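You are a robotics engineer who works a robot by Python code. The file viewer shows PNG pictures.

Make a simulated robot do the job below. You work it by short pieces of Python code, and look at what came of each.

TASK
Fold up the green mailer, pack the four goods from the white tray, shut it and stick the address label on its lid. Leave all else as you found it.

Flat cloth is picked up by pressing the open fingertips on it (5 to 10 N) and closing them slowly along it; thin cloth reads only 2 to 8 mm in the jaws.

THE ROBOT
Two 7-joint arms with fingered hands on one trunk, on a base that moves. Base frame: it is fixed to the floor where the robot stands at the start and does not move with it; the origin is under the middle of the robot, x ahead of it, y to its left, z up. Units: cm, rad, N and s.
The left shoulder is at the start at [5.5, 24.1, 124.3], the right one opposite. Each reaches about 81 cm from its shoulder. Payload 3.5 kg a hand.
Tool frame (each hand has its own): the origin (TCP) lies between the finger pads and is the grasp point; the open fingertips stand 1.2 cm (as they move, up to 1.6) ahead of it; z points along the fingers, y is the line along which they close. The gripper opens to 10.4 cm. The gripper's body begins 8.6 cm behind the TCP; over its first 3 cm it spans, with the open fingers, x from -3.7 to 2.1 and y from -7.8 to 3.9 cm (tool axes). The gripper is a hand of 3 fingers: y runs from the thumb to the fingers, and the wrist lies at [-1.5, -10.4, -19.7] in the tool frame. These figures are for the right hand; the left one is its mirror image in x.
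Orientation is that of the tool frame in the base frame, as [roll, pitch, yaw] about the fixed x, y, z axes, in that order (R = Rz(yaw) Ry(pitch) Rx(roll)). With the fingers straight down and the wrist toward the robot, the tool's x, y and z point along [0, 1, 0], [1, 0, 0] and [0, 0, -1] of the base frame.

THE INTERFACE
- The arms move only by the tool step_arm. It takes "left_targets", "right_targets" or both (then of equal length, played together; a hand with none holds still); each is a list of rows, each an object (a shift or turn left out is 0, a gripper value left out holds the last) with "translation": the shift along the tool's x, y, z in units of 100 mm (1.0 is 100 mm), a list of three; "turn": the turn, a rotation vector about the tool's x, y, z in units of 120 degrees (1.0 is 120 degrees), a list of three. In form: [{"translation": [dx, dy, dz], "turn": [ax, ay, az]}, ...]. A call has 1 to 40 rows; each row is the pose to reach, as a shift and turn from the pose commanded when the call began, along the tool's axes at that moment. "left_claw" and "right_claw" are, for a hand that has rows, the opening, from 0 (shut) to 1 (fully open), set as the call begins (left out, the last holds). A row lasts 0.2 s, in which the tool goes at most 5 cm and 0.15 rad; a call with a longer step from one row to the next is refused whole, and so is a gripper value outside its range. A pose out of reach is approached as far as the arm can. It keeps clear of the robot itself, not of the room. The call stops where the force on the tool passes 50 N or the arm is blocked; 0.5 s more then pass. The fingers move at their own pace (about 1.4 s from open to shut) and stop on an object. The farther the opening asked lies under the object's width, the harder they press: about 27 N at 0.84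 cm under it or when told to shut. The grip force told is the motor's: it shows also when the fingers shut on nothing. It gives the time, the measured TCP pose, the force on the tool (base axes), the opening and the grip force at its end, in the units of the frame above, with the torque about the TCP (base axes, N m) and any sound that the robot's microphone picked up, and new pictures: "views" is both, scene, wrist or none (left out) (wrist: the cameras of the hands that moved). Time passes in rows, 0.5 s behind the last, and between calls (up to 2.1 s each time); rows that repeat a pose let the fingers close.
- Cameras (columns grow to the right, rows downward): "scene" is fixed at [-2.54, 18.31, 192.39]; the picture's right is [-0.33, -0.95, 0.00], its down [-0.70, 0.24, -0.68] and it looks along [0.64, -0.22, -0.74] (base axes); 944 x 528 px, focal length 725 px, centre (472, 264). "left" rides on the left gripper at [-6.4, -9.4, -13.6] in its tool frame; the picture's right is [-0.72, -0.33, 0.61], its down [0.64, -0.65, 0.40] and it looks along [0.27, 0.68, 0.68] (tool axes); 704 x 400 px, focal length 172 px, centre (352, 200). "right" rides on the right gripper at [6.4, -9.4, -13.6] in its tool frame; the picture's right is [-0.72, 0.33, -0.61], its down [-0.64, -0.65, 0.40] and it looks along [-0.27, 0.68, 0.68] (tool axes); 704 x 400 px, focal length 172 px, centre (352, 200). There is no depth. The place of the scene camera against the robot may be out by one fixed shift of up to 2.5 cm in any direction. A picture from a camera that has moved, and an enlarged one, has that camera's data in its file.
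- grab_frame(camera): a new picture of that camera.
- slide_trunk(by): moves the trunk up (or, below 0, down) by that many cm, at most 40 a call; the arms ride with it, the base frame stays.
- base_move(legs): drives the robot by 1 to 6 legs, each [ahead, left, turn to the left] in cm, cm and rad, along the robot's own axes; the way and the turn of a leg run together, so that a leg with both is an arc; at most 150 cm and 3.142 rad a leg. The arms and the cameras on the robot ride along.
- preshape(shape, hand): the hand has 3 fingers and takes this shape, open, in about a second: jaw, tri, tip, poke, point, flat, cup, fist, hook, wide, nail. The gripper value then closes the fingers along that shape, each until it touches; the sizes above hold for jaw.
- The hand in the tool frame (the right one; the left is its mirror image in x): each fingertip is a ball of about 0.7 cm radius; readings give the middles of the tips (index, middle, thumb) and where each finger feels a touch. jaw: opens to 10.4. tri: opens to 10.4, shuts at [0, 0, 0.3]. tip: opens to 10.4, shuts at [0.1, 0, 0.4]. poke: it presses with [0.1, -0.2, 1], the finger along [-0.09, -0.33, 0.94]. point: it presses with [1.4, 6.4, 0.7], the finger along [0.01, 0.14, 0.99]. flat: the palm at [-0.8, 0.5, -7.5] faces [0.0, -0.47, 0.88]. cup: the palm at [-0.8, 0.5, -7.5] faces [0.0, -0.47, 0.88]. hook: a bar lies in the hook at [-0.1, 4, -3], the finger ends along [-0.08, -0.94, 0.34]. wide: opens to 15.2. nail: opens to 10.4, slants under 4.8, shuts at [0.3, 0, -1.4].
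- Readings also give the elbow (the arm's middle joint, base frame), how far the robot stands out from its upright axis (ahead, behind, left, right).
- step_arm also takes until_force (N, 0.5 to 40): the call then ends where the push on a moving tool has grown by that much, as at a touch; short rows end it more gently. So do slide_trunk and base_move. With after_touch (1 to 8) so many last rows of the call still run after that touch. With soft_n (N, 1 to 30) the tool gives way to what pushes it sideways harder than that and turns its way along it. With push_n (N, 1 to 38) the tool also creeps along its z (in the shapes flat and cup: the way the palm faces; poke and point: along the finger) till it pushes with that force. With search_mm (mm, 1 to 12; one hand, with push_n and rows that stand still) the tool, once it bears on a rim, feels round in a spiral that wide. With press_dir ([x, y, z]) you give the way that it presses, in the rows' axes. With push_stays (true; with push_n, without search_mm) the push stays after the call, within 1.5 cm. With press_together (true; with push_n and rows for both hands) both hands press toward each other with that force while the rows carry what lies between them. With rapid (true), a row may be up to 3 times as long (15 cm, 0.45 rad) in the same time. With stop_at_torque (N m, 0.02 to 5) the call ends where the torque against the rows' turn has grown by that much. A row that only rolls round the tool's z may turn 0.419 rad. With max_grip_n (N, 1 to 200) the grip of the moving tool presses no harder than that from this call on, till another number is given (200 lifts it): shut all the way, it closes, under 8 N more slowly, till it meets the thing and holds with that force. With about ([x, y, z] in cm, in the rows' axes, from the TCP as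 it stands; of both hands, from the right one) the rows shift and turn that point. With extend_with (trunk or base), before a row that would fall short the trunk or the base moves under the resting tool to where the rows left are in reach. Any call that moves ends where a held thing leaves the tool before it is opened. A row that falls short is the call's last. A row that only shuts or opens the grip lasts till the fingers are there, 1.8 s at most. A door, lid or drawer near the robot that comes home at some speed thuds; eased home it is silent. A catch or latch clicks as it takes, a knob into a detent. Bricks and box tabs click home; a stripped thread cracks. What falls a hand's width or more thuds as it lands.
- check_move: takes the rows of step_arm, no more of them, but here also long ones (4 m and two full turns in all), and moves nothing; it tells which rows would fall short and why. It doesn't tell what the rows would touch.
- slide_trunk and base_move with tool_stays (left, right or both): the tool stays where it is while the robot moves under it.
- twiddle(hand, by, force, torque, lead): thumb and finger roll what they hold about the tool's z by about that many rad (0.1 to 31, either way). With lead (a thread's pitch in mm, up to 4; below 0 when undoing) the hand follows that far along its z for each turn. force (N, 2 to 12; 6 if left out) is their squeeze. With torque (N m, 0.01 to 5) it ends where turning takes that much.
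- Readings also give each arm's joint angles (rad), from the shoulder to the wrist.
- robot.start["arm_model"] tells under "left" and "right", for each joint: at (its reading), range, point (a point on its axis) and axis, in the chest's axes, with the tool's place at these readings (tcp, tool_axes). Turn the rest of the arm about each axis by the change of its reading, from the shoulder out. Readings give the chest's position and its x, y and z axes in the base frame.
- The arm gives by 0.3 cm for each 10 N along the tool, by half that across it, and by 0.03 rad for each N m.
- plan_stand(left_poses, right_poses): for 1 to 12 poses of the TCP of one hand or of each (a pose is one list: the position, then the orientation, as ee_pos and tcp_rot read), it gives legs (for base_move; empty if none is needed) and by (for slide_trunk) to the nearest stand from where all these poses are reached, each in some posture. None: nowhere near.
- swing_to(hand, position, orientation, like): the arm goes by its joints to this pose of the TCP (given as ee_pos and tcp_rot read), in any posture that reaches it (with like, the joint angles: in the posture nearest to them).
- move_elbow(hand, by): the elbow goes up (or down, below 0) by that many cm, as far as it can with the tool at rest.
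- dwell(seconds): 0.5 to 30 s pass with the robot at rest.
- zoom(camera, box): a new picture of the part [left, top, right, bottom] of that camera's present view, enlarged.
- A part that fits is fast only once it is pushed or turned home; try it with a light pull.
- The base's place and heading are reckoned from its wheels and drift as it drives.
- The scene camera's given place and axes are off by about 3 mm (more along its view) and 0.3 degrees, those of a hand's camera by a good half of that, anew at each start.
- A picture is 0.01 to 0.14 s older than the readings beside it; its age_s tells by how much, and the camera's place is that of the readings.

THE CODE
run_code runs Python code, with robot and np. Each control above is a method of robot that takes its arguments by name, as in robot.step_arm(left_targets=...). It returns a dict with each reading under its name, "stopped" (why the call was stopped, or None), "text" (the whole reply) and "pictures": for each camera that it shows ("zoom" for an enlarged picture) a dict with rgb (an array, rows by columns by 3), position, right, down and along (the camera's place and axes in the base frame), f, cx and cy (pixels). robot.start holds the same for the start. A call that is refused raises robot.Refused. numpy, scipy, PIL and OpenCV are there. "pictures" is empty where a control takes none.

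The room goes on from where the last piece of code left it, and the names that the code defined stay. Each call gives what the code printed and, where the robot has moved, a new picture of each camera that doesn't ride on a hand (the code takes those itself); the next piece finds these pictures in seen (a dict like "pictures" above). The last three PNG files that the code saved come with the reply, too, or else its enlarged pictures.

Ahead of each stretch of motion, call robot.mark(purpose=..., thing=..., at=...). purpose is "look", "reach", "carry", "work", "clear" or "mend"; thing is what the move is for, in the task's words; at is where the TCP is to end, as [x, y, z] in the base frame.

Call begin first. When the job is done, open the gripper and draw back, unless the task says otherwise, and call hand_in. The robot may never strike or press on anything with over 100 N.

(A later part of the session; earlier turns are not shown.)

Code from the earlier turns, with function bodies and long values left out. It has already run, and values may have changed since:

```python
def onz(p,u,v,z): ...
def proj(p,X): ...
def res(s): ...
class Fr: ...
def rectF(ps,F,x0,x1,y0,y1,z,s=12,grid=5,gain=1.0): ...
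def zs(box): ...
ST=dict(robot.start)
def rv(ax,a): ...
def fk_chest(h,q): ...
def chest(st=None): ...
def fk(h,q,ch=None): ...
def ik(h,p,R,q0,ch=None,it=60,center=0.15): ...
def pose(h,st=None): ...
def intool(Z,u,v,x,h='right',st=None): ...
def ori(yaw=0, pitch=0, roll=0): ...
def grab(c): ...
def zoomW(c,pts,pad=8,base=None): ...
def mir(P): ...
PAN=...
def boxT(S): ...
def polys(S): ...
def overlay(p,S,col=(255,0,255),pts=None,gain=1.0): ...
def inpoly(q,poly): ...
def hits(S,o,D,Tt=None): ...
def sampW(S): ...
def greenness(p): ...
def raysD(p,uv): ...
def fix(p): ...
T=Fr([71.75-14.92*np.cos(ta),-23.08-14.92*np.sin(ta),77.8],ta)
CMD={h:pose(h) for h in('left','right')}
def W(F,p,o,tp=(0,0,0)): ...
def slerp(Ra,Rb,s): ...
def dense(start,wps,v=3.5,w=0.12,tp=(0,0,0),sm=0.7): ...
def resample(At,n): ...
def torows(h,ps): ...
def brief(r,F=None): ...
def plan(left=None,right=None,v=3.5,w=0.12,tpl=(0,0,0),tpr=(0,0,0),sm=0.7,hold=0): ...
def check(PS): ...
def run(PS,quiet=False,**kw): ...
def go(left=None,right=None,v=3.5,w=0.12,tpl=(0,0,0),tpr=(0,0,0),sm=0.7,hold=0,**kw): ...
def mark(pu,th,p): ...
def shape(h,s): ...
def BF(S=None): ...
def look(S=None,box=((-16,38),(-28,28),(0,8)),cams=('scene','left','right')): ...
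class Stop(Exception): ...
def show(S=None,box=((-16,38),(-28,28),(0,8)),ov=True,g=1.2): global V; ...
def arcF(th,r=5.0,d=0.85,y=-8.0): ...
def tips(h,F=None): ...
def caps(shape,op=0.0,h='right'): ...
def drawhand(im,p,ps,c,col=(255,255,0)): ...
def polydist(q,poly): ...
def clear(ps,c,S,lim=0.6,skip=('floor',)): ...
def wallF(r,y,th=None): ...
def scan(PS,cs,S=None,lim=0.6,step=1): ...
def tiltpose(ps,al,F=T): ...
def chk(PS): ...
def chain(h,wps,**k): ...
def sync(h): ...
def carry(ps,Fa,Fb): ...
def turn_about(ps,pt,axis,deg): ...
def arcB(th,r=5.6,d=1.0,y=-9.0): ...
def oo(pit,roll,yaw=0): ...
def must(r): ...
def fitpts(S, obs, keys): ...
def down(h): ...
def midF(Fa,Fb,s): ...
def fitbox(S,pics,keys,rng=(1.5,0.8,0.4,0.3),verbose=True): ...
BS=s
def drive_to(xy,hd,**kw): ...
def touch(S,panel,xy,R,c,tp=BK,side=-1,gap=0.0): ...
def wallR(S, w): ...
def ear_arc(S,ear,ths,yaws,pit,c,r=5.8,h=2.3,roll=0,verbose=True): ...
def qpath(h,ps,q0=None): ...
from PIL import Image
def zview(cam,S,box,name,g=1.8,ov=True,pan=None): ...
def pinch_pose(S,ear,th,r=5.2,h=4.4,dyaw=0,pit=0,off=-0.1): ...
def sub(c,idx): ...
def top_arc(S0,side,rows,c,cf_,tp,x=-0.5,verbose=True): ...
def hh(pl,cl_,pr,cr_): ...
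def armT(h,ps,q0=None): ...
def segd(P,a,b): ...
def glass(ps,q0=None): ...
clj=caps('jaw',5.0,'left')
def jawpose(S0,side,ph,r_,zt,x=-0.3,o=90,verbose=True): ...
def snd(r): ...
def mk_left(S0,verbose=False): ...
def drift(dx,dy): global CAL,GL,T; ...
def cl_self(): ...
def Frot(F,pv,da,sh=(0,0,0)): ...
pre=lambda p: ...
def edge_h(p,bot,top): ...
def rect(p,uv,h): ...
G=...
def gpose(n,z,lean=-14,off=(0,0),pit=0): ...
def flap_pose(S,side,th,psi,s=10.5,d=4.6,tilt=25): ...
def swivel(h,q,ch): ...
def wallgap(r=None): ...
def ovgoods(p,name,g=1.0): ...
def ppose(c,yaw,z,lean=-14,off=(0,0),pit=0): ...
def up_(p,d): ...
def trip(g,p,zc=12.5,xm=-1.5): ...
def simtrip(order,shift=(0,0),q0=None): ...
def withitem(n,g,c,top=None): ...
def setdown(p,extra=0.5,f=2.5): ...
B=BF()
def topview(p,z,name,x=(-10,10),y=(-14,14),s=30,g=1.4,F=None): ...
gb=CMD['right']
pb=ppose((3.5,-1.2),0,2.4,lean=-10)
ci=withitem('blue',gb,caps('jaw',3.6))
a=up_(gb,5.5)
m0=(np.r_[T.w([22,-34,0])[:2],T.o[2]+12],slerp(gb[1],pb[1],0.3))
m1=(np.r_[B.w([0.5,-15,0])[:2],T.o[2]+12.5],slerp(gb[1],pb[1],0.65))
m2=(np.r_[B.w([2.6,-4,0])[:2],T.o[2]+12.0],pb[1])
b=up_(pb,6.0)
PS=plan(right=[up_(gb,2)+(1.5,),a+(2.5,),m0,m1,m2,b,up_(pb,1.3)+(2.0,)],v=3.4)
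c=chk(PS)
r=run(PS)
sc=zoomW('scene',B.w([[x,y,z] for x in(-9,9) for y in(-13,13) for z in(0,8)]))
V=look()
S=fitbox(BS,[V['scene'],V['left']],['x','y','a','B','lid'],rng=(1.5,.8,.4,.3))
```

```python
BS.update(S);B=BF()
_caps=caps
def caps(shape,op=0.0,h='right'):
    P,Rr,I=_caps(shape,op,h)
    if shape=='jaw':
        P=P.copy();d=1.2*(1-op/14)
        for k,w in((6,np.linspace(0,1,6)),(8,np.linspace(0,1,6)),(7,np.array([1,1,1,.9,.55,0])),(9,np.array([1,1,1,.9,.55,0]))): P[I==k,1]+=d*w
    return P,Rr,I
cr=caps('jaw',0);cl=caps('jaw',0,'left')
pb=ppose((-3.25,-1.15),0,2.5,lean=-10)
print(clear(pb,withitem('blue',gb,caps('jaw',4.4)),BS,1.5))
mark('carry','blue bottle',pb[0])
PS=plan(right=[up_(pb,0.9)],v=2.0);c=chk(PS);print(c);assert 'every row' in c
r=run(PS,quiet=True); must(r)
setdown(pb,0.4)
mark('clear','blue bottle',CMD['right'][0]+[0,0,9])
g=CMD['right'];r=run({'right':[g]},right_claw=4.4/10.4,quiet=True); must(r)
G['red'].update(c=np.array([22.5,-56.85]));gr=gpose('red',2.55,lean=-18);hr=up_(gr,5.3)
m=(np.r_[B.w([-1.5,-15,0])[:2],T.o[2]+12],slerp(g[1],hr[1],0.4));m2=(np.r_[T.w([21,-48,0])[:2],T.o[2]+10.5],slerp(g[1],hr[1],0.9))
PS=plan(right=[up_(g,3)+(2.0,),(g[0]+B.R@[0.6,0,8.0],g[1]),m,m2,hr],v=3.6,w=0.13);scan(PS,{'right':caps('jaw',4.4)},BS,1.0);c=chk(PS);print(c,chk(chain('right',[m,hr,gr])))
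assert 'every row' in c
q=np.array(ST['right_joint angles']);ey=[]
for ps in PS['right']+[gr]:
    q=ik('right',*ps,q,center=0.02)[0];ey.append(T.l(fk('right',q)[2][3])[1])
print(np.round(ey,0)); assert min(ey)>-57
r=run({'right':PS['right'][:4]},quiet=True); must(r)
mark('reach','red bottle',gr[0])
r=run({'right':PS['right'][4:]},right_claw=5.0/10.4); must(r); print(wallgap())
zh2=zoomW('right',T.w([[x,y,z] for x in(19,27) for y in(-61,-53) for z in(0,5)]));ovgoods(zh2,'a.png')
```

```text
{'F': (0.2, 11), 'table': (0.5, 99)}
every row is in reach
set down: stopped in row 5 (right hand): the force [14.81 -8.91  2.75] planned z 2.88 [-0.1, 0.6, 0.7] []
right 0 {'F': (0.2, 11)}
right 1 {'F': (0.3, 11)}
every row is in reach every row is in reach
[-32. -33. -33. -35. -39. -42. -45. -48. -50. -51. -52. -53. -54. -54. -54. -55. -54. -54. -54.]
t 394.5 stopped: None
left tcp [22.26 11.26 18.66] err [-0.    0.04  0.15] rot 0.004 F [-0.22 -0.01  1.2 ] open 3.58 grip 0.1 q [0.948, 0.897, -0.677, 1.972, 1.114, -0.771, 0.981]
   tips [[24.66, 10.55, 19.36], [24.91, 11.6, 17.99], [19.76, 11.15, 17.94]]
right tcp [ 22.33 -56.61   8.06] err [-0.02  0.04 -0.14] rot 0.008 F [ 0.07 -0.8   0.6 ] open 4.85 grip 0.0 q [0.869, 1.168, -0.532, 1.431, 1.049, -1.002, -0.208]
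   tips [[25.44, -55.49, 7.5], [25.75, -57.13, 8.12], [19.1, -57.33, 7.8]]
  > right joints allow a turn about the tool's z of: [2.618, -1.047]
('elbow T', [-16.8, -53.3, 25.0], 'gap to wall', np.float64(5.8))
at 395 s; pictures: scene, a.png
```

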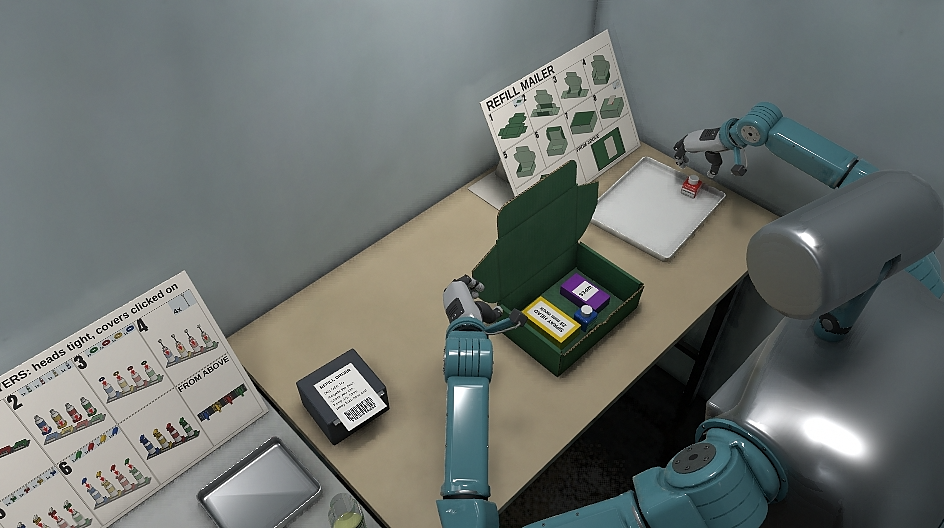

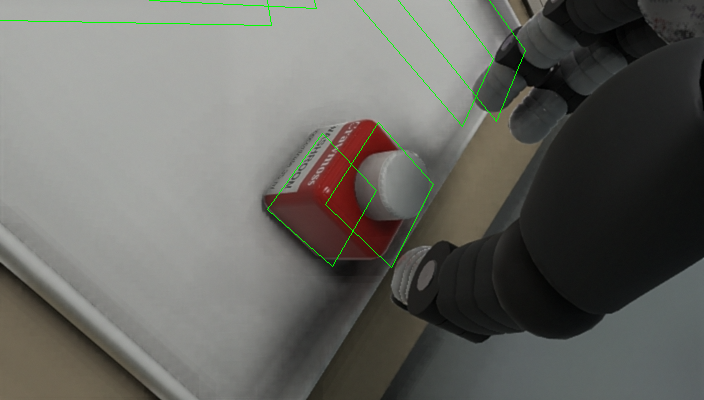

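```python
G['red'].update(c=np.array([22.45,-56.55]));gr=gpose('red',2.55,lean=-18)
mark('reach','red bottle',gr[0])
r=go(right=[gr],v=1.8,quiet=True); must(r); print(tips('right',T),r['right_wrist_force'],wallgap())
r=run({'right':[gr]*2},right_claw=0,max_grip_n=12,quiet=True); must(r); print(r['right_opening'],r['right_grasp_force'],r.get('right_touch'))
assert 2.7<r['right_opening']<3.8
V=look(cams=('scene','left'));S=fitbox(BS,[V['scene'],V['left']],['x','y','a'],rng=(.8,.4,.3));BS.update(S);B=BF()
pr=ppose((2.4,-1.15),0,2.6,lean=-18)
ci=withitem('red',gr,caps('jaw',3.6))
a=up_(gr,5.5);m0=(np.r_[T.w([19,-42,0])[:2],T.o[2]+11.5],slerp(gr[1],pr[1],0.3));m1=(np.r_[B.w([0.5,-15,0])[:2],T.o[2]+12.5],slerp(gr[1],pr[1],0.75));m2=(np.r_[B.w([1.6,-3.5,0])[:2],T.o[2]+12.0],pr[1]);b=up_(pr,6.0)
PS=plan(right=[up_(gr,2)+(1.5,),a+(2.5,),m0,m1,m2,b,up_(pr,2.8)+(2.0,)],v=3.4);scan(PS,{'right':ci},BS,0.8);c=chk(PS);print(c,clear(pr,withitem('red',gr,caps('jaw',4.4)),BS,1.5),min(hh(pose('left'),clj,p,ci) for p in PS['right']))
assert 'every row' in c
mark('carry','red bottle',pr[0])
r=run(PS); must(r)
zview('right',BS,((-6,8),(-9,8),(0,5)),'b.png',ov=False,g=2);zview('left',BS,((-6,8),(-7,4),(0,8)),'c.png',ov=False,g=2)
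```

```text
[[ 25.24 -55.27   2.18]
 [ 25.55 -56.9    2.8 ]
 [ 18.9  -57.11   2.48]] [-0.1, 0.0, -0.2] ('elbow T', [-16.8, -52.6, 23.1], 'gap to wall', np.float64(6.2))
3.19 12.2 [[0.6, 1.76, 0.41], [-1.12, 1.77, 0.41], [0.05, -1.78, 0.27]]
{'x': 77.87, 'y': -29.41, 'a': 24.27} n [346, 228] med 0.081
right 0 {'table': (0.7, 99)}
every row is in reach {'B': (0.8, 6), 'lid': (1.3, 8), 'table': (0.3, 99)} 10.2
t 401.9 stopped: None
left tcp [22.26 11.26 18.66] err [-0.    0.04  0.15] rot 0.004 F [-0.18  0.08  0.2 ] open 3.58 grip 0.1 q [0.948, 0.895, -0.677, 1.97, 1.114, -0.77, 0.981]
   tips [[24.66, 10.55, 19.36], [24.91, 11.6, 17.99], [19.76, 11.15, 17.94]]
right tcp [20.46 -8.81  5.46] err [-0.03  0.1  -0.29] rot 0.006 F [-0.98 -0.22 -0.3 ] open 3.14 grip 12.0 q [1.232, 0.201, -1.204, 1.658, 0.311, -1.826, 0.974]
   tips [[22.59, -8.37, 4.91], [22.82, -9.95, 5.39], [18.15, -8.92, 5.17]]
  > right_touch: [[0.54, 1.82, 0.32], [-1.1, 1.79, 0.37], [0.01, -1.79, 0.23]]
  > right joints allow a turn about the tool's z of: [0.349, -2.269]
at 402 s; pictures: scene, b.png, c.png
```

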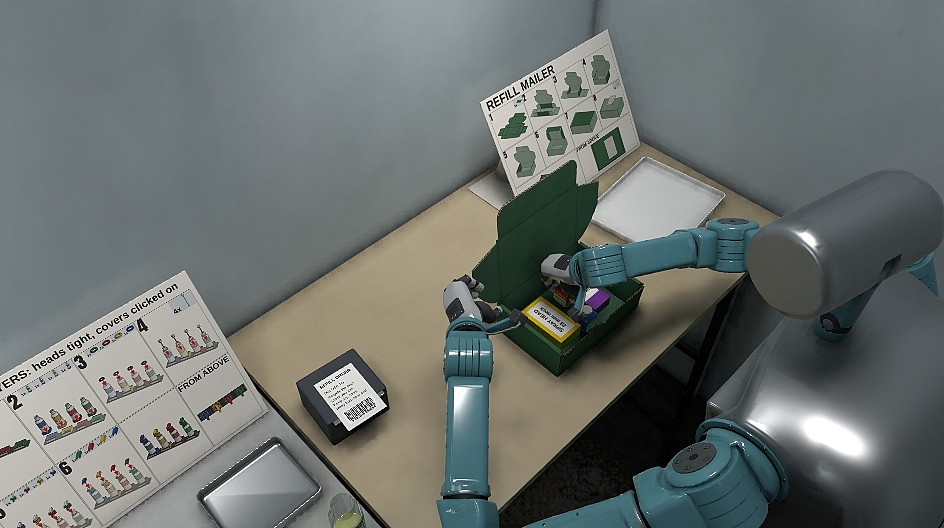

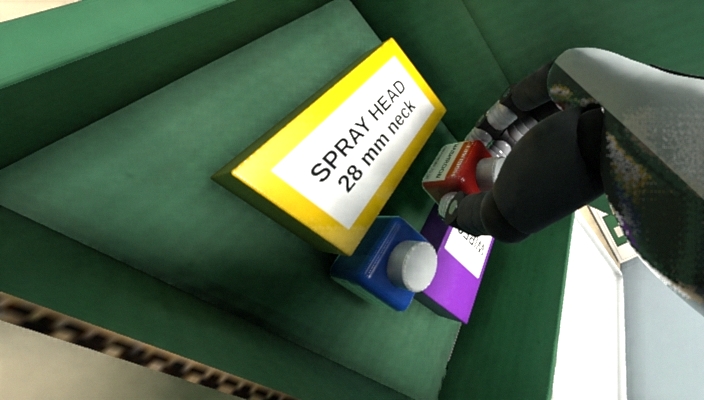

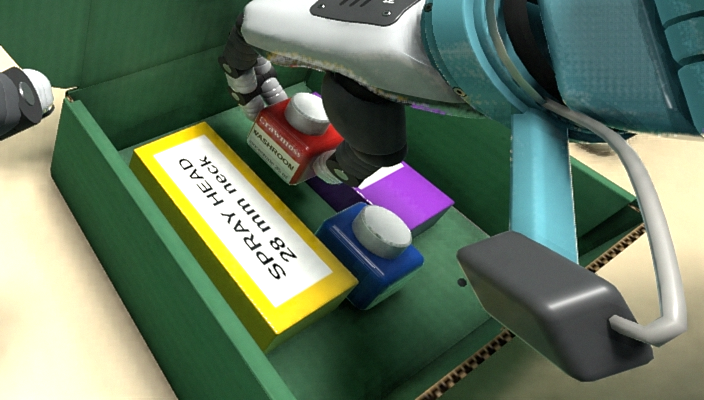

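```python
mark('carry','red bottle',pr[0])
setdown((pr[0]+B.R@[0.1,0,0],pr[1]),0.3)
mark('clear','red bottle',CMD['right'][0]+[0,0,9])
g=CMD['right'];r=run({'right':[g]},right_claw=4.3/10.4,quiet=True); must(r)
V=look();S=fitbox(BS,[V['scene'],V['left']],['x','y','a','B','lid'],rng=(.8,.4,.3));BS.update(S);B=BF()
def tuck_pose(S,ph,pit,y=-2.0,d=4.6,yaw=0):
    S2=dict(S);S2['tuck']=ph;Rp,t=boxT(S2)['tuck'];p=Rp@np.array([30.6+d,y,0])+t;R=BF(S).R@ori(yaw,pit,0)
    return (p-R@[0,0.1,0.35],R),S2
TK=[]
for ph,pit in[(0,8),(20,28),(45,45),(70,62),(92,76),(112,88)]:
    ps,S2=tuck_pose(BS,ph,pit);TK.append(ps);print(ph,B.l(ps[0]).round(1),clear(ps,cr,S2,1.2,skip=('tuck',)),hh(pose('left'),clj,ps,cr))
t0=TK[0];pre=(t0[0]+[0,0,4.2],t0[1])
tr=[up_(g,3.2)+(2.0,),(g[0]+B.R@[-1.5,0,11],slerp(g[1],t0[1],0.3)),(B.w([0.5,-2,26]),t0[1]),(B.w([4,-2,32.2]),t0[1]),pre,t0+(1.8,)]
PS=plan(right=tr,v=3.8);scan(PS,{'right':caps('jaw',4.3)},BS,0.9);print(chk(chain('right',tr+TK[1:])))
qpath('right',PS['right'][::3]+TK)
```

```text
set down: stopped in row 11 (right hand): the forc [20.57 -8.86  2.72] planned z 2.95 [0.8, 0.0, 0.5] []
{'x': 78.02, 'y': -29.25, 'a': 24.45, 'B': 85.59, 'lid': -0.74} n [259, 188] med 0.068
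0 [10.2 -2.  27.6] {} 20.1
20 [ 8.5 -2.  27.4] {} 18.3
45 [ 6.6 -2.  26.4] {} 17.9
70 [ 5.4 -2.  24.7] {} 17.3
92 [ 4.9 -2.  22.9] {} 16.3
112 [ 5.1 -2.  21.3] {} 16.1
every row is in reach
   [ 1.42  0.25 -1.51  1.63  0.53 -1.68  1.22] 0.0 0.0 0.32 wristT [10. -4. 22.]
   [ 1.82  0.31 -1.73  1.8   0.89 -1.59  1.44] 0.0 0.0 0.41 wristT [ 9. -5. 31.]
   [ 2.05  0.46 -1.65  1.95  1.06 -1.51  1.48] 0.0 0.0 0.49 wristT [  6. -10.  41.]
   [ 2.17  0.46 -1.54  1.74  1.21 -1.48  1.28] 0.0 0.0 0.52 wristT [  9. -11.  50.]
   [ 2.05  0.38 -1.5   1.49  1.11 -1.41  1.12] 0.0 0.0 0.6 wristT [ 16. -11.  48.]
   [ 2.    0.39 -1.5   1.53  1.06 -1.4   1.15] 0.0 0.0 0.61 wristT [ 16. -11.  46.]
   [ 1.89  0.5  -1.5   1.91  0.59 -1.46  1.42] 0.0 0.0 0.55 wristT [  8. -11.  40.]
   [ 1.6   0.53 -1.41  2.12  0.05 -1.58  1.43] 0.0 0.0 0.39 wristT [  4. -11.  33.]
   [ 1.08  0.47 -1.17  2.15 -0.62 -1.4   1.24] 0.0 0.0 0.36 wristT [  1. -11.  25.]
   [ 0.78  0.42 -1.05  2.03 -1.12 -1.12  1.39] 0.0 0.0 0.48 wristT [  2. -11.  18.]
   [ 0.71  0.38 -1.04  1.83 -1.55 -1.07  1.72] 0.0 0.0 0.68 wristT [  3. -11.  12.]
at 406 s; pictures: scene, 1108_zoom.png, 1110_zoom.png
```

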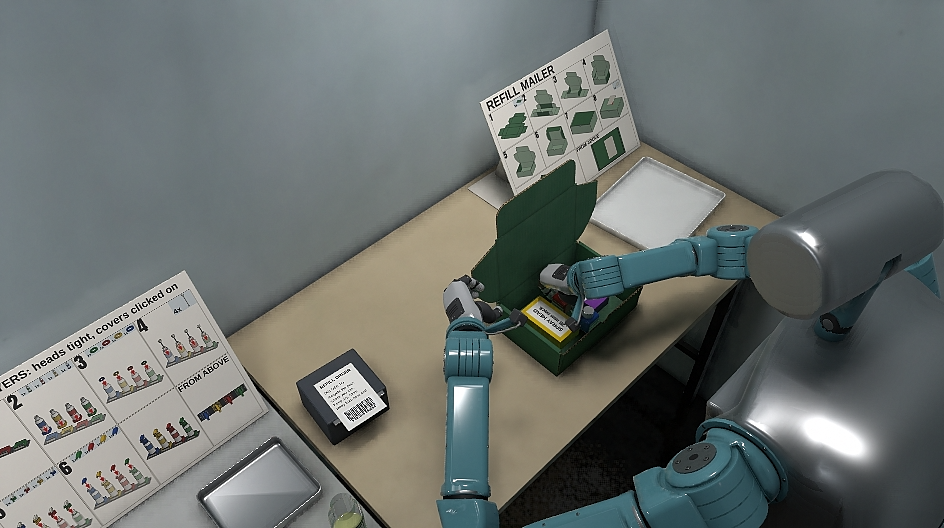

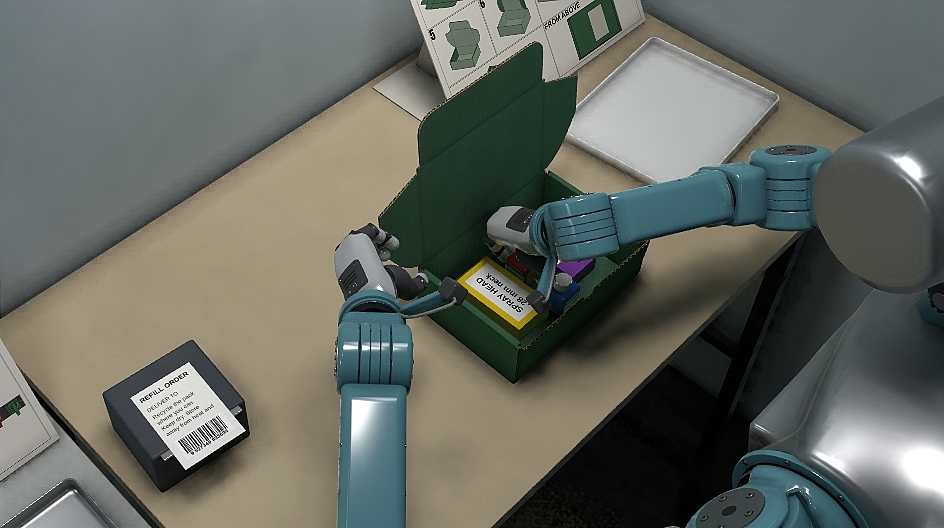

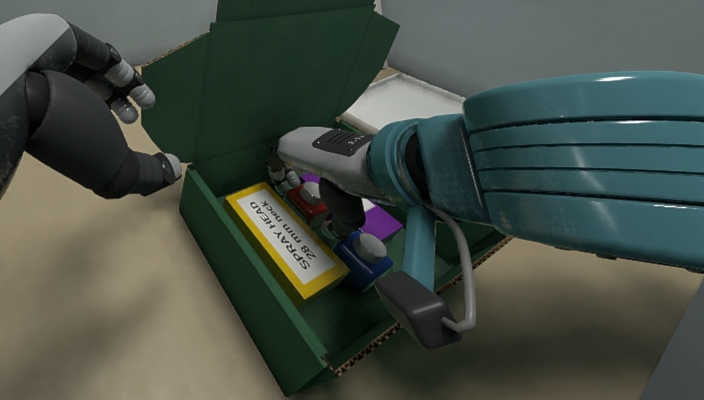

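```python
r=run({'right':PS['right'][:5]},quiet=True); must(r)
mark('reach','tuck flap of the lid',t0[0])
n=len(PS['right'])-4
r=run({'right':PS['right'][5:n]},right_claw=0.34); must(r)
V=look();S=fitbox(BS,[V['scene'],V['left'],V['right']],['x','y','a','B','lid','tuck'],rng=(.8,.4,.3));show(S);print(tips('right',BF(S)))
```

```text
t 409.7 stopped: None
left tcp [22.26 11.26 18.67] err [-0.    0.04  0.16] rot 0.004 F [0.04 0.09 0.  ] open 3.58 grip 0.0 q [0.949, 0.897, -0.675, 1.974, 1.114, -0.773, 0.983]
   tips [[24.66, 10.55, 19.37], [24.91, 11.6, 18.0], [19.76, 11.15, 17.95]]
right tcp [25.72 -9.86 31.84] err [-0.02  0.03 -0.15] rot 0.007 F [0.51 0.65 0.  ] open 3.3 grip 0.0 q [1.813, 0.326, -1.066, 1.585, 0.866, -1.737, 0.993]
   tips [[28.29, -9.25, 31.84], [28.22, -10.94, 31.76], [23.18, -9.88, 31.17]]
  > right joints allow a turn about the tool's z of: [1.571, -1.92]
{'x': 78.01, 'y': -29.23, 'a': 24.15, 'B': 85.59, 'lid': -0.95, 'tuck': 1.39} n [327, 228, 219] med 0.088
[[ 9.9  -1.32 31.84]
 [ 9.84 -3.01 31.76]
 [ 4.8  -1.97 31.17]]
at 410 s; pictures: scene, a.png, b.png
```

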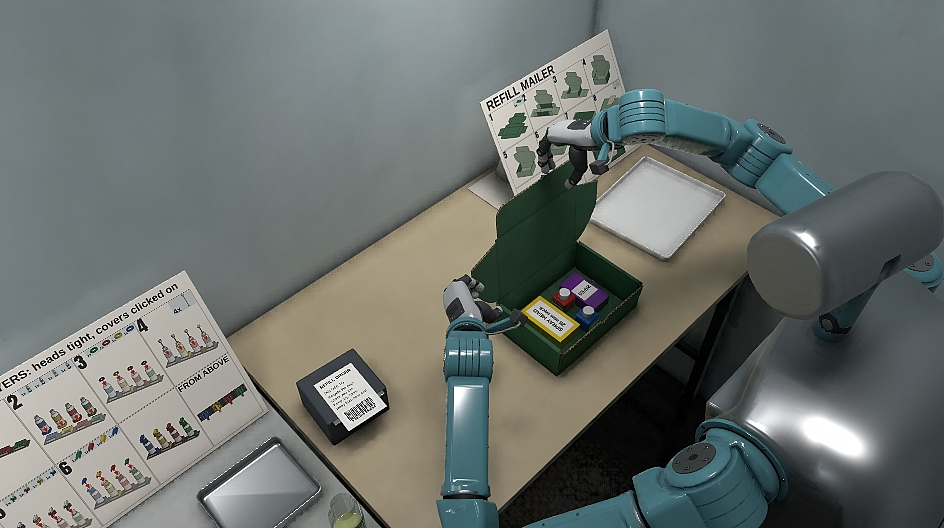

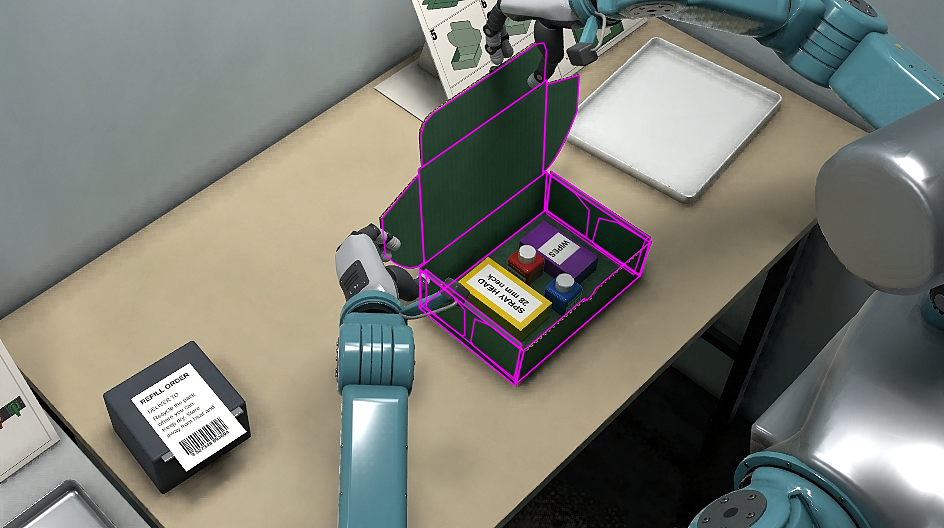

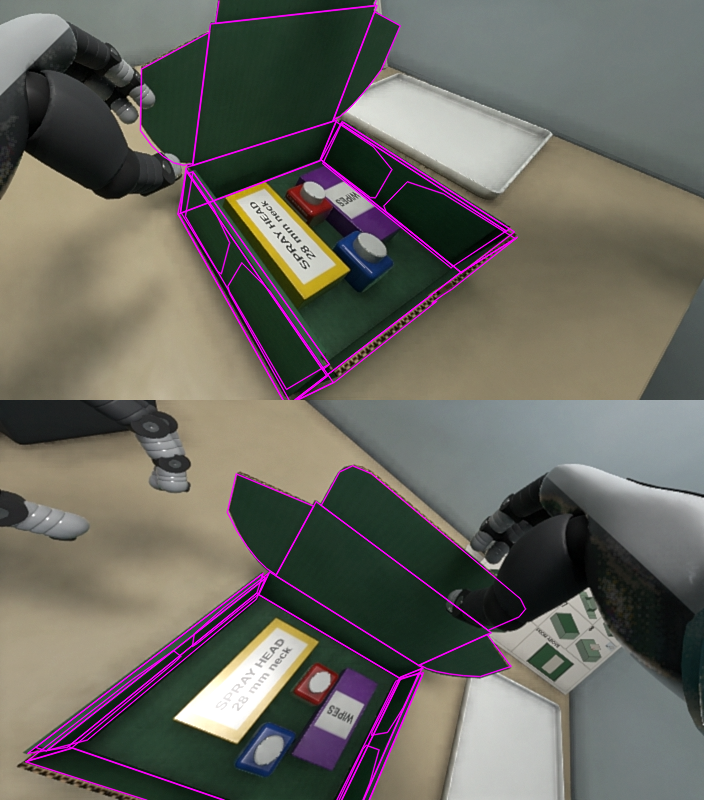

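```python
BS.update(S);B=BF()
TK=[tuck_pose(BS,ph,pit)[0] for ph,pit in[(1,8),(20,30),(45,48),(70,64),(92,77),(112,88)]]
t0=TK[0]
mark('reach','tuck flap of the lid',t0[0])
r=go(right=[(t0[0]+[0,0,3.6],t0[1]),t0],v=2.0,quiet=True); must(r)
r=run({'right':[t0]},right_claw=0,max_grip_n=22,quiet=True); must(r); print(r['right_opening'],r.get('right_touch'),r['right_wrist_force'])
mark('work','tuck flap of the lid',TK[3][0])
r=go(right=TK[1:4],v=1.0,w=0.11); must(r)
S=dict(BS);S['tuck']=70
V=look();S=fitbox(S,[V['scene'],V['left'],V['right']],['x','y','a','B','lid','tuck'],rng=(1.5,.8,.4,.3));show(S)
```

```text
0.02 [[0.47, 0.0, 0.28], [-1.04, -0.01, 0.19], [0.03, -0.33, 0.27]] [0.5, 0.0, 0.5]
t 415.9 stopped: None
left tcp [22.05 11.31 18.62] err [-0.21  0.1   0.11] rot 0.007 F [0.9  1.02 0.4 ] open 3.58 grip 0.1 q [0.946, 0.895, -0.677, 1.97, 1.114, -0.77, 0.979]
   tips [[24.45, 10.6, 19.33], [24.7, 11.65, 17.95], [19.56, 11.2, 17.89]]
right tcp [23.67 -9.87 25.34] err [-0.14  0.04  0.62] rot 0.013 F [-1.35  1.38  8.2 ] open 0.02 grip 21.6 q [1.431, 0.541, -1.557, 2.143, -0.539, -1.576, 1.548]
   tips [[24.22, -9.25, 25.58], [24.27, -10.97, 25.6], [23.56, -9.83, 24.67]]
  > right_touch: [[0.62, 0.16, 0.36], [-1.07, 0.09, 0.22], [-0.02, -0.16, 0.25]]
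  > right joints allow a turn about the tool's z of: [1.92, -2.094]
{'x': 78.44, 'y': -29.19, 'a': 24.61, 'B': 88.2, 'lid': -0.85, 'tuck': 64.16} n [311, 304, 96] med 0.113
at 416 s; pictures: scene, a.png, b.png
```

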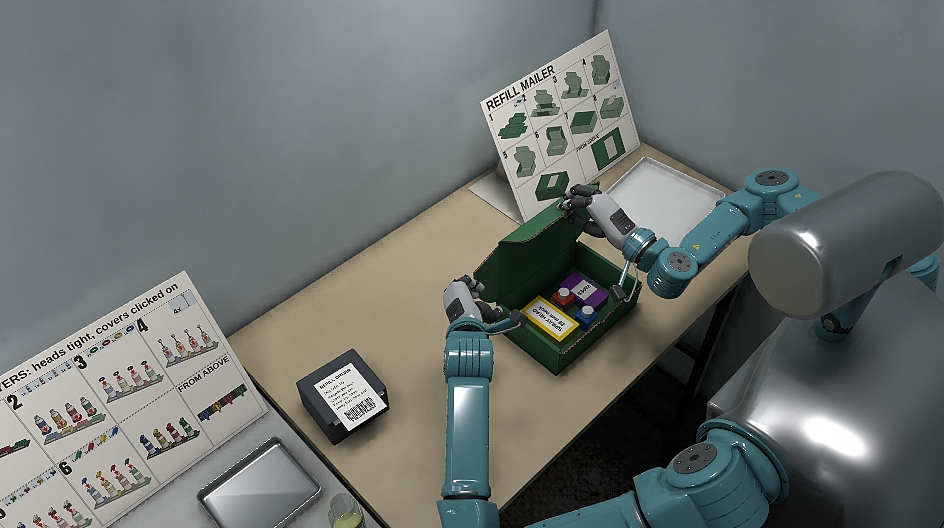

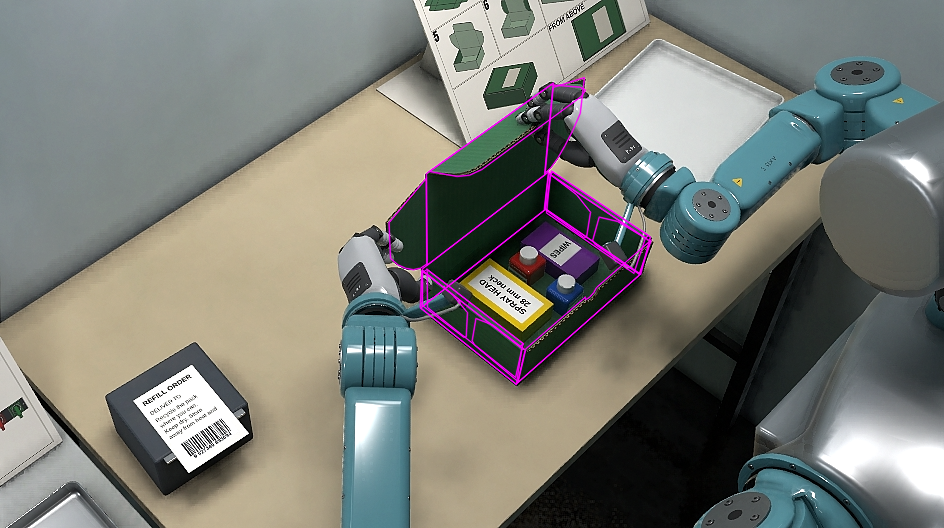

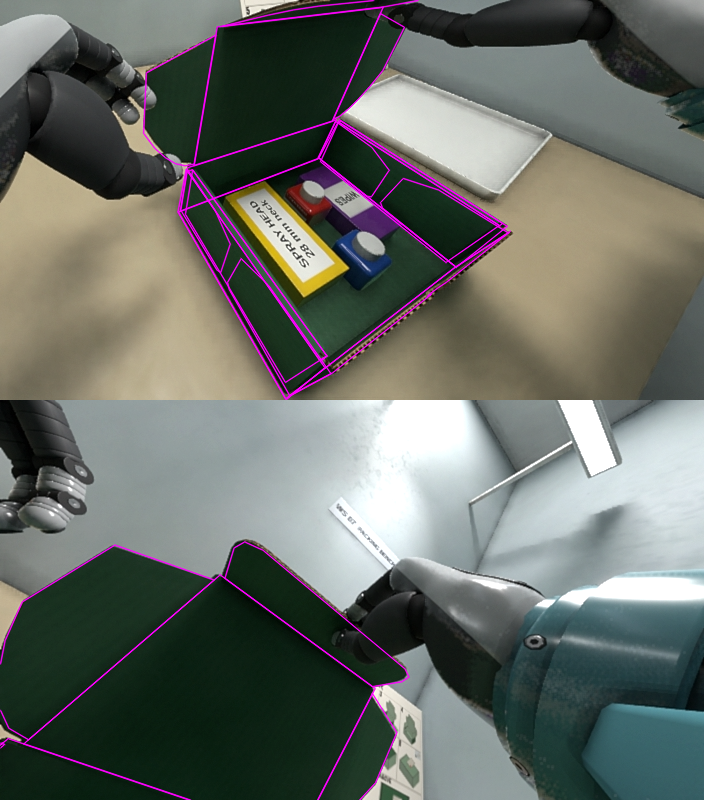

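```python
S1=dict(BS);S1.update(tuck=62,tilt=0)
S1=fitbox(S1,[V['scene'],V['left'],V['right']],['x','y','a','tilt','z','B','tuck'],rng=(1.5,.8,.4,.3))
print(ST['right_ft_torque'],B.R.T@np.array(ST['right_ft_torque']))
zview('left',BS,((-9,9),(10,13),(0,8)),'a.png',pan=('floor','ol','F'),g=1.6);zview('scene',BS,((-9,-7),(-13,13),(0,8)),'b.png',pan=('floor','ol','F'),g=1.6)
```

```text
{'x': 78.38, 'y': -29.21, 'a': 24.58, 'tilt': -0.67, 'z': 78.19, 'B': 88.61, 'tuck': 63.0} n [328, 308, 95] med 0.126
[0.02, -0.06, 0.01] [-0.01 -0.06  0.01]
at 416 s; pictures: a.png, b.png
```

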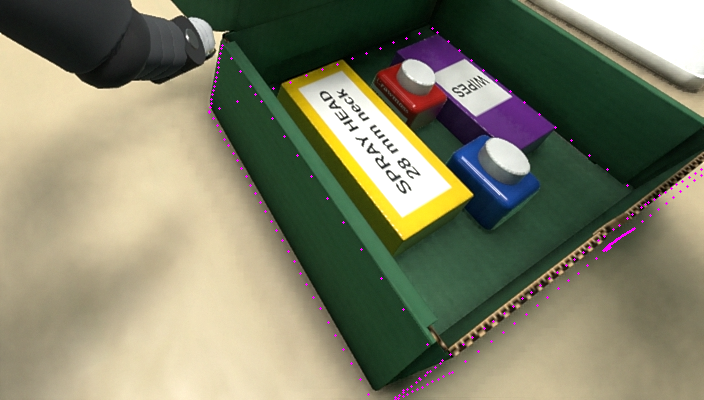

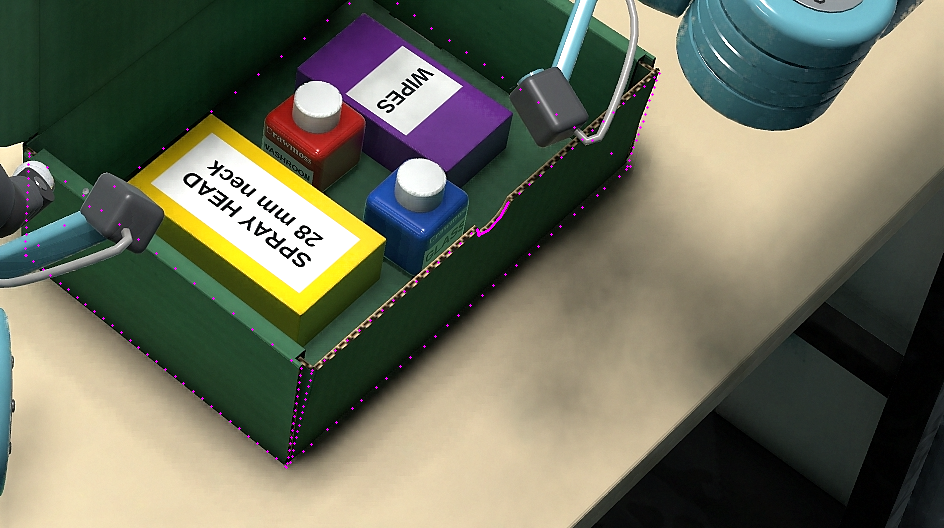

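```python
S1=dict(BS);S1['lid']=2.5
TK2=[tuck_pose(S1,ph,pit)[0] for ph,pit in[(93,79),(116,90)]]
print([clear(p,cr,dict(S1,tuck=110),1.2,skip=('tuck',)) for p in TK2],chk(chain('right',TK2)))
mark('work','tuck flap of the lid',TK2[-1][0])
r=go(right=TK2,v=1.0,w=0.11); must(r)
S=dict(S1);S['tuck']=108
V=look();S=fitbox(S,[V['scene'],V['left'],V['right']],['x','y','a','B','lid','tuck'],rng=(1.5,.8,.4,.3));show(S)
```

```text
[{}, {}] every row is in reach
t 417.4 stopped: None
left tcp [22.05 11.29 18.62] err [-0.21  0.07  0.11] rot 0.007 F [-0.12 -0.27 -0.2 ] open 3.58 grip 0.0 q [0.948, 0.895, -0.677, 1.972, 1.114, -0.771, 0.981]
   tips [[24.45, 10.58, 19.33], [24.7, 11.63, 17.95], [19.56, 11.17, 17.89]]
right tcp [22.81 -9.8  21.5 ] err [-0.04  0.1   0.73] rot 0.024 F [-0.89  1.18 11.2 ] open 0.02 grip 22.2 q [1.274, 0.466, -1.775, 1.805, -1.23, -1.656, 1.864]
   tips [[23.17, -9.23, 21.87], [23.1, -10.93, 22.02], [22.97, -9.66, 20.75]]
  > right_touch: [[0.56, 0.08, 0.49], [-1.37, 0.25, 0.75], [0.07, -0.34, -0.05]]
  > right joints allow a turn about the tool's z of: [2.269, -4.887]
{'x': 78.57, 'y': -29.32, 'a': 24.88, 'B': 87.75, 'lid': 1.23, 'tuck': 111.77} n [259, 320, 85] med 0.092
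at 417 s; pictures: scene, a.png, b.png
```

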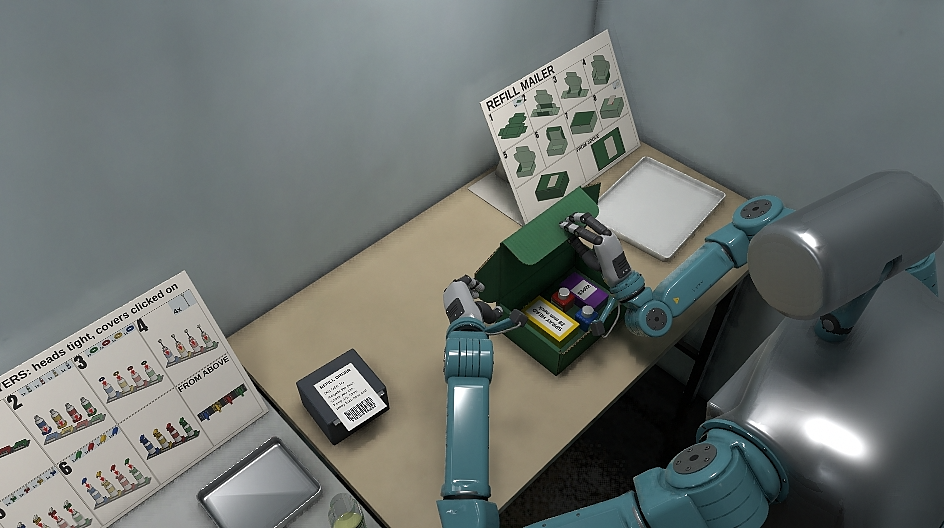

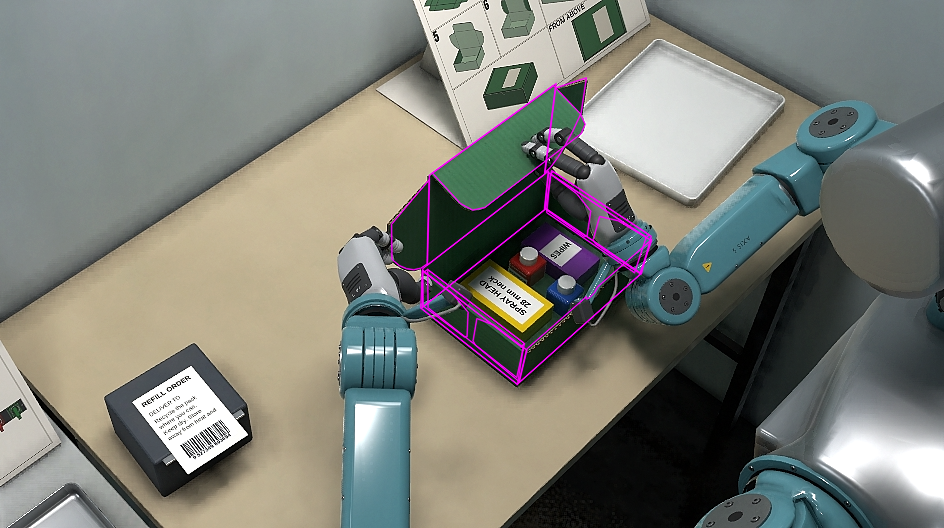

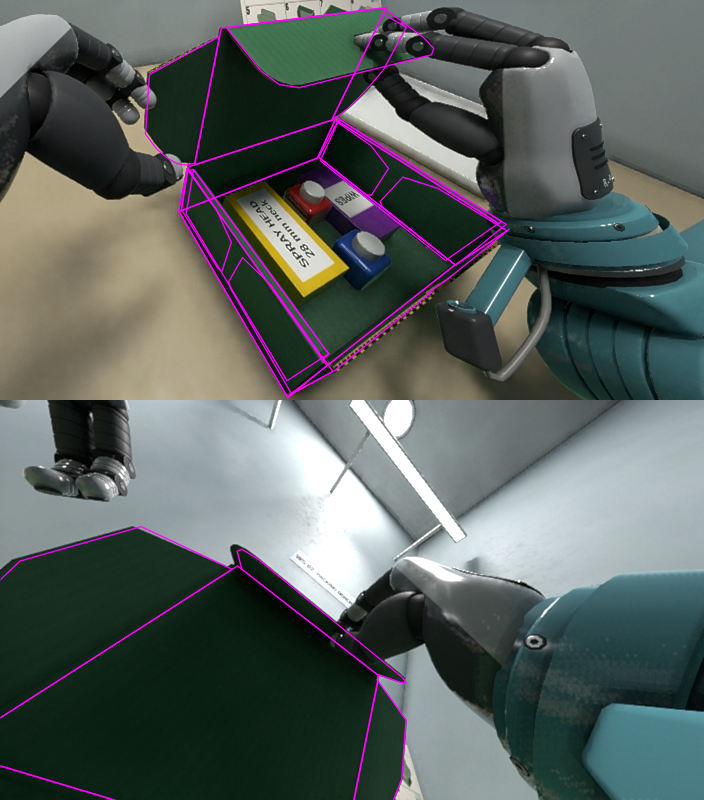

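```python
S1=dict(BS);S1['lid']=0.5
back=[TK2[0],tuck_pose(S1,75,66)[0],tuck_pose(S1,60,55)[0]]
mark('work','tuck flap of the lid',back[-1][0])
r=go(right=back,v=1.3,w=0.13); must(r)
g=CMD['right']
mark('clear','tuck flap of the lid',g[0]+g[1]@[0,0,-5])
r=run({'right':[g]},right_claw=0.34,quiet=True); must(r)
r=go(right=[(g[0]+g[1]@[0,0,-4.5]+B.R@[0,-1.5,0],g[1])],v=2.5,quiet=True); must(r)
S=dict(BS);S['tuck']=58
V=look();S=fitbox(S,[V['scene'],V['right']],['x','y','a','B','lid','tuck'],rng=(1.5,.8,.4,.3));show(S)
Sl=fitbox(S,[V['left']],['x','y','a'],rng=(.8,.4,.3));Ss=fitbox(S,[V['scene']],['x','y','a'],rng=(.8,.4,.3));Sr=fitbox(S,[V['right']],['x','y','a'],rng=(.8,.4,.3))
```

```text
t 419.0 stopped: None
left tcp [22.18 11.25 18.59] err [-0.09  0.03  0.08] rot 0.004 F [ 0.52 -0.79  0.3 ] open 3.58 grip 0.1 q [0.948, 0.897, -0.677, 1.972, 1.114, -0.771, 0.981]
   tips [[24.58, 10.54, 19.29], [24.82, 11.59, 17.91], [19.68, 11.13, 17.87]]
right tcp [23.78 -9.8  25.55] err [0.   0.11 0.14] rot 0.009 F [0.98 0.22 1.2 ] open 0.02 grip 22.4 q [1.457, 0.534, -1.445, 2.173, -0.29, -1.588, 1.445]
   tips [[24.33, -9.35, 25.52], [24.22, -10.78, 25.74], [23.39, -9.68, 24.67]]
  > right_touch: [[0.52, -0.14, 0.38], [-0.95, -0.14, 0.27], [0.1, -0.43, 0.2]]
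  > right joints allow a turn about the tool's z of: [1.571, -1.745]
{'x': 78.15, 'y': -29.24, 'a': 24.47, 'B': 86.21, 'lid': -0.06, 'tuck': 58.96} n [337, 135] med 0.047
{'x': 78.87, 'y': -29.54, 'a': 23.87} n [299] med 0.037
{'x': 78.15, 'y': -29.23, 'a': 24.38} n [333] med 0.042
{'x': 78.06, 'y': -29.03, 'a': 23.94} n [135] med 0.043
at 422 s; pictures: scene, a.png, b.png
```

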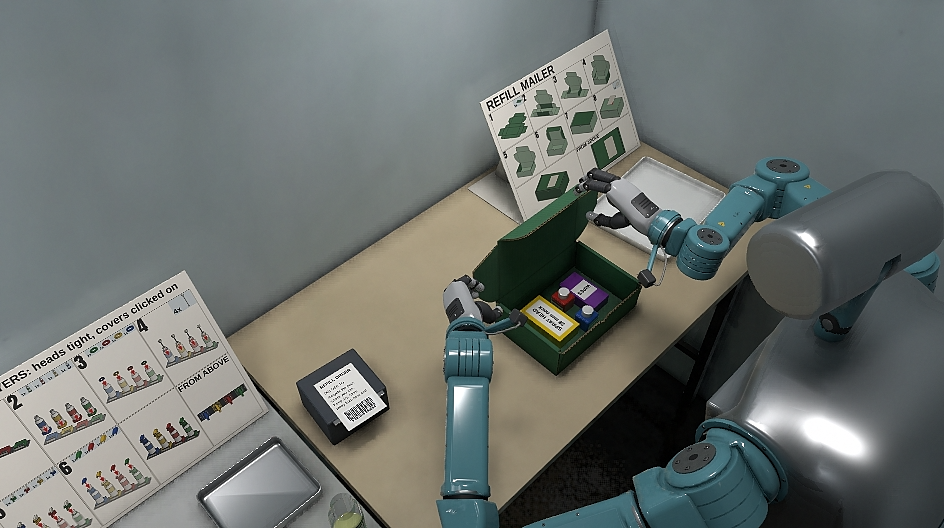

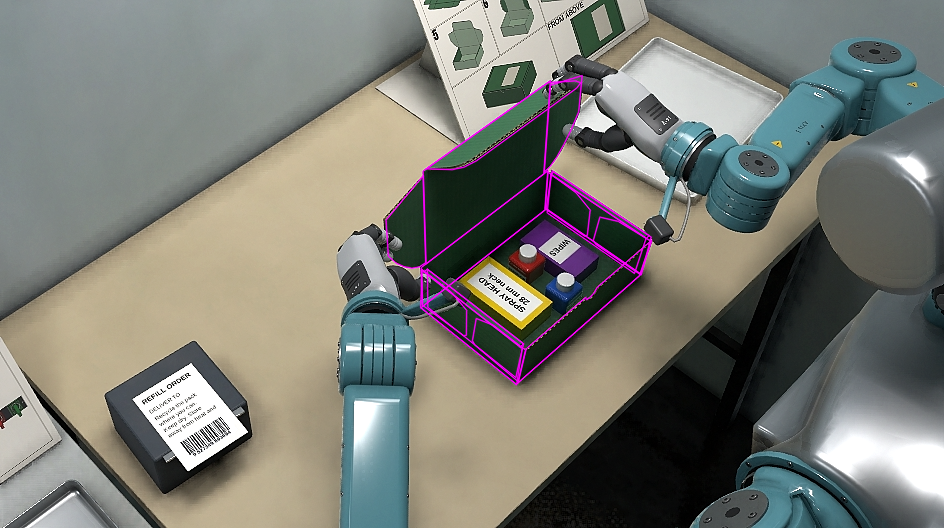

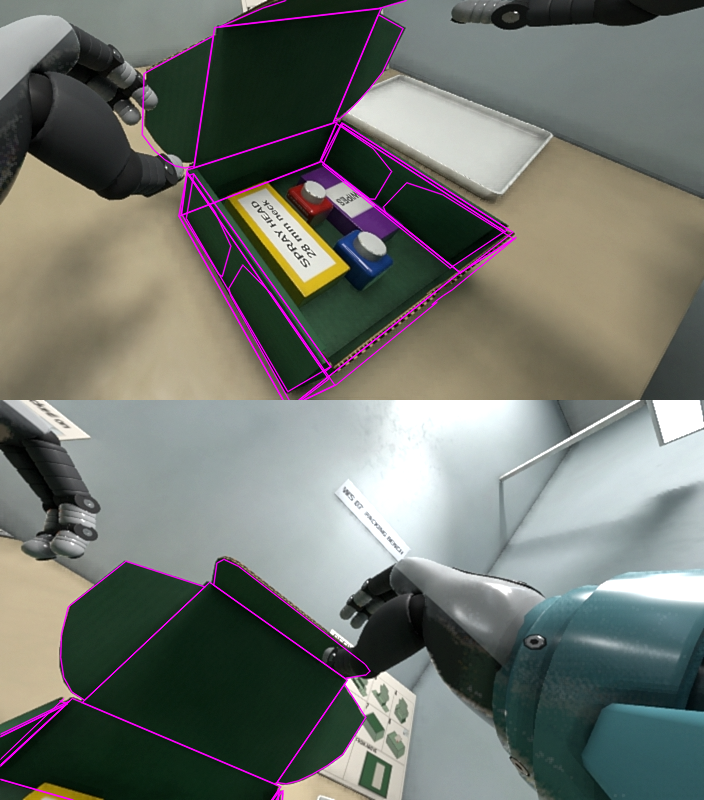

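```python
import inspect
print(S)
print(BS)
for n,v in PAN.items(): print(n,v)
show(S,box=((-16,20),(-24,24),(0,30)))
```

```text
{'x': 78.15237317225034, 'y': -29.23633344984277, 'z': 78.2, 'a': 24.468071214822086, 'F': 87, 'B': 86.20760171267135, 'eBr': 93, 'lid': -0.0647130545816573, 'tuck': 58.96441272006528, 'dl': 3.4590320955891634, 'eBl': 90, 'eFr': 93, 'or': 90, 'sr': 90, 'ir': 90, 'ol': 90, 'sl': 90, 'il': 90, 'eFl': 90}
{'x': 78.00987741834182, 'y': -29.233753529387403, 'z': 78.2, 'a': 24.145721418134606, 'F': 87, 'B': 85.58975454756431, 'eBr': 93, 'lid': -0.950312792398515, 'tuck': 1.3857106743807892, 'dl': 3.4590320955891634, 'eBl': 90, 'eFr': 93, 'or': 90, 'sr': 90, 'ir': 90, 'ol': 90, 'sl': 90, 'il': 90, 'eFl': 90}
floor (None, None, None, [(-7.95, -12.1), (7.95, -12.1), (7.95, 12.1), (-7.95, 12.1)])
F ('floor', (-7.95, 0), (0, 1), [(-7.95, -11.8), (-7.95, 11.8), (-15.17, 11.8), (-15.17, 1.05), (-14.42, 0.75), (-14.12, 0), (-14.42, -0.75), (-15.17, -1.05), (-15.17, -11.8)])
B ('floor', (7.95, 0), (0, -1), [(7.95, -11.8), (7.95, 11.8), (15.2, 11.8), (15.2, -11.8)])
lid ('B', (15.2, 0), (0, -1), [(15.2, -11), (15.2, 11), (30.6, 11), (30.6, -11)])
tuck ('lid', (30.6, 0), (0, -1), [(30.6, -10.5), (30.6, 10.5), (35.300000000000004, 10.5), (36.7, 9.9), (37.300000000000004, 8.5), (37.300000000000004, -8.5), (36.7, -9.9), (35.300000000000004, -10.5)])
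eFl ('F', (0, 11.8), (1, 0), [(-8.2, 11.8), (-8.2, 18.85), (-8.65, 19.3), (-13.350000000000001, 19.3), (-14.65, 16.75), (-14.95, 11.8)])
eBl ('B', (0, 11.8), (1, 0), [(8.2, 11.8), (8.2, 18.85), (8.65, 19.3), (13.350000000000001, 19.3), (14.65, 16.75), (14.95, 11.8)])
dl ('lid', (0, 11.0), (1, 0), [(15.45, 11.0), (15.7, 12.2), (16.55, 13.5), (17.9, 14.8), (19.6, 16.1), (21.799999999999997, 17.35), (27.7, 17.35), (29.9, 11.0)])
ol ('floor', (0, 12.1), (1, 0), [(-8, 12.1), (8, 12.1), (8, 19.42), (-8, 19.42)])
sl ('ol', (0, 19.42), (1, 0), [(-7.7, 19.42), (7.7, 19.42), (7.7, 20.02), (-7.7, 20.02)])
il ('sl', (0, 20.02), (1, 0), [(-7.68, 20.02), (7.68, 20.02), (7.33, 27.2), (-7.33, 27.2)])
eFr ('F', (0, -11.8), (-1, 0), [(-8.2, -11.8), (-8.2, -18.85), (-8.65, -19.3), (-13.350000000000001, -19.3), (-14.65, -16.75), (-14.95, -11.8)])
eBr ('B', (0, -11.8), (-1, 0), [(8.2, -11.8), (8.2, -18.85), (8.65, -19.3), (13.350000000000001, -19.3), (14.65, -16.75), (14.95, -11.8)])
dr ('lid', (0, -11.0), (-1, 0), [(15.45, -11.0), (15.7, -12.2), (16.55, -13.5), (17.9, -14.8), (19.6, -16.1), (21.799999999999997, -17.35), (27.7, -17.35), (29.9, -11.0)])
or ('floor', (0, -12.1), (-1, 0), [(-8, -12.1), (8, -12.1), (8, -19.42), (-8, -19.42)])
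sr ('or', (0, -19.42), (-1, 0), [(-7.7, -19.42), (7.7, -19.42), (7.7, -20.02), (-7.7, -20.02)])
ir ('sr', (0, -20.02), (-1, 0), [(-7.68, -20.02), (7.68, -20.02), (7.33, -27.2), (-7.33, -27.2)])
at 422 s; pictures: a.png, b.png
```

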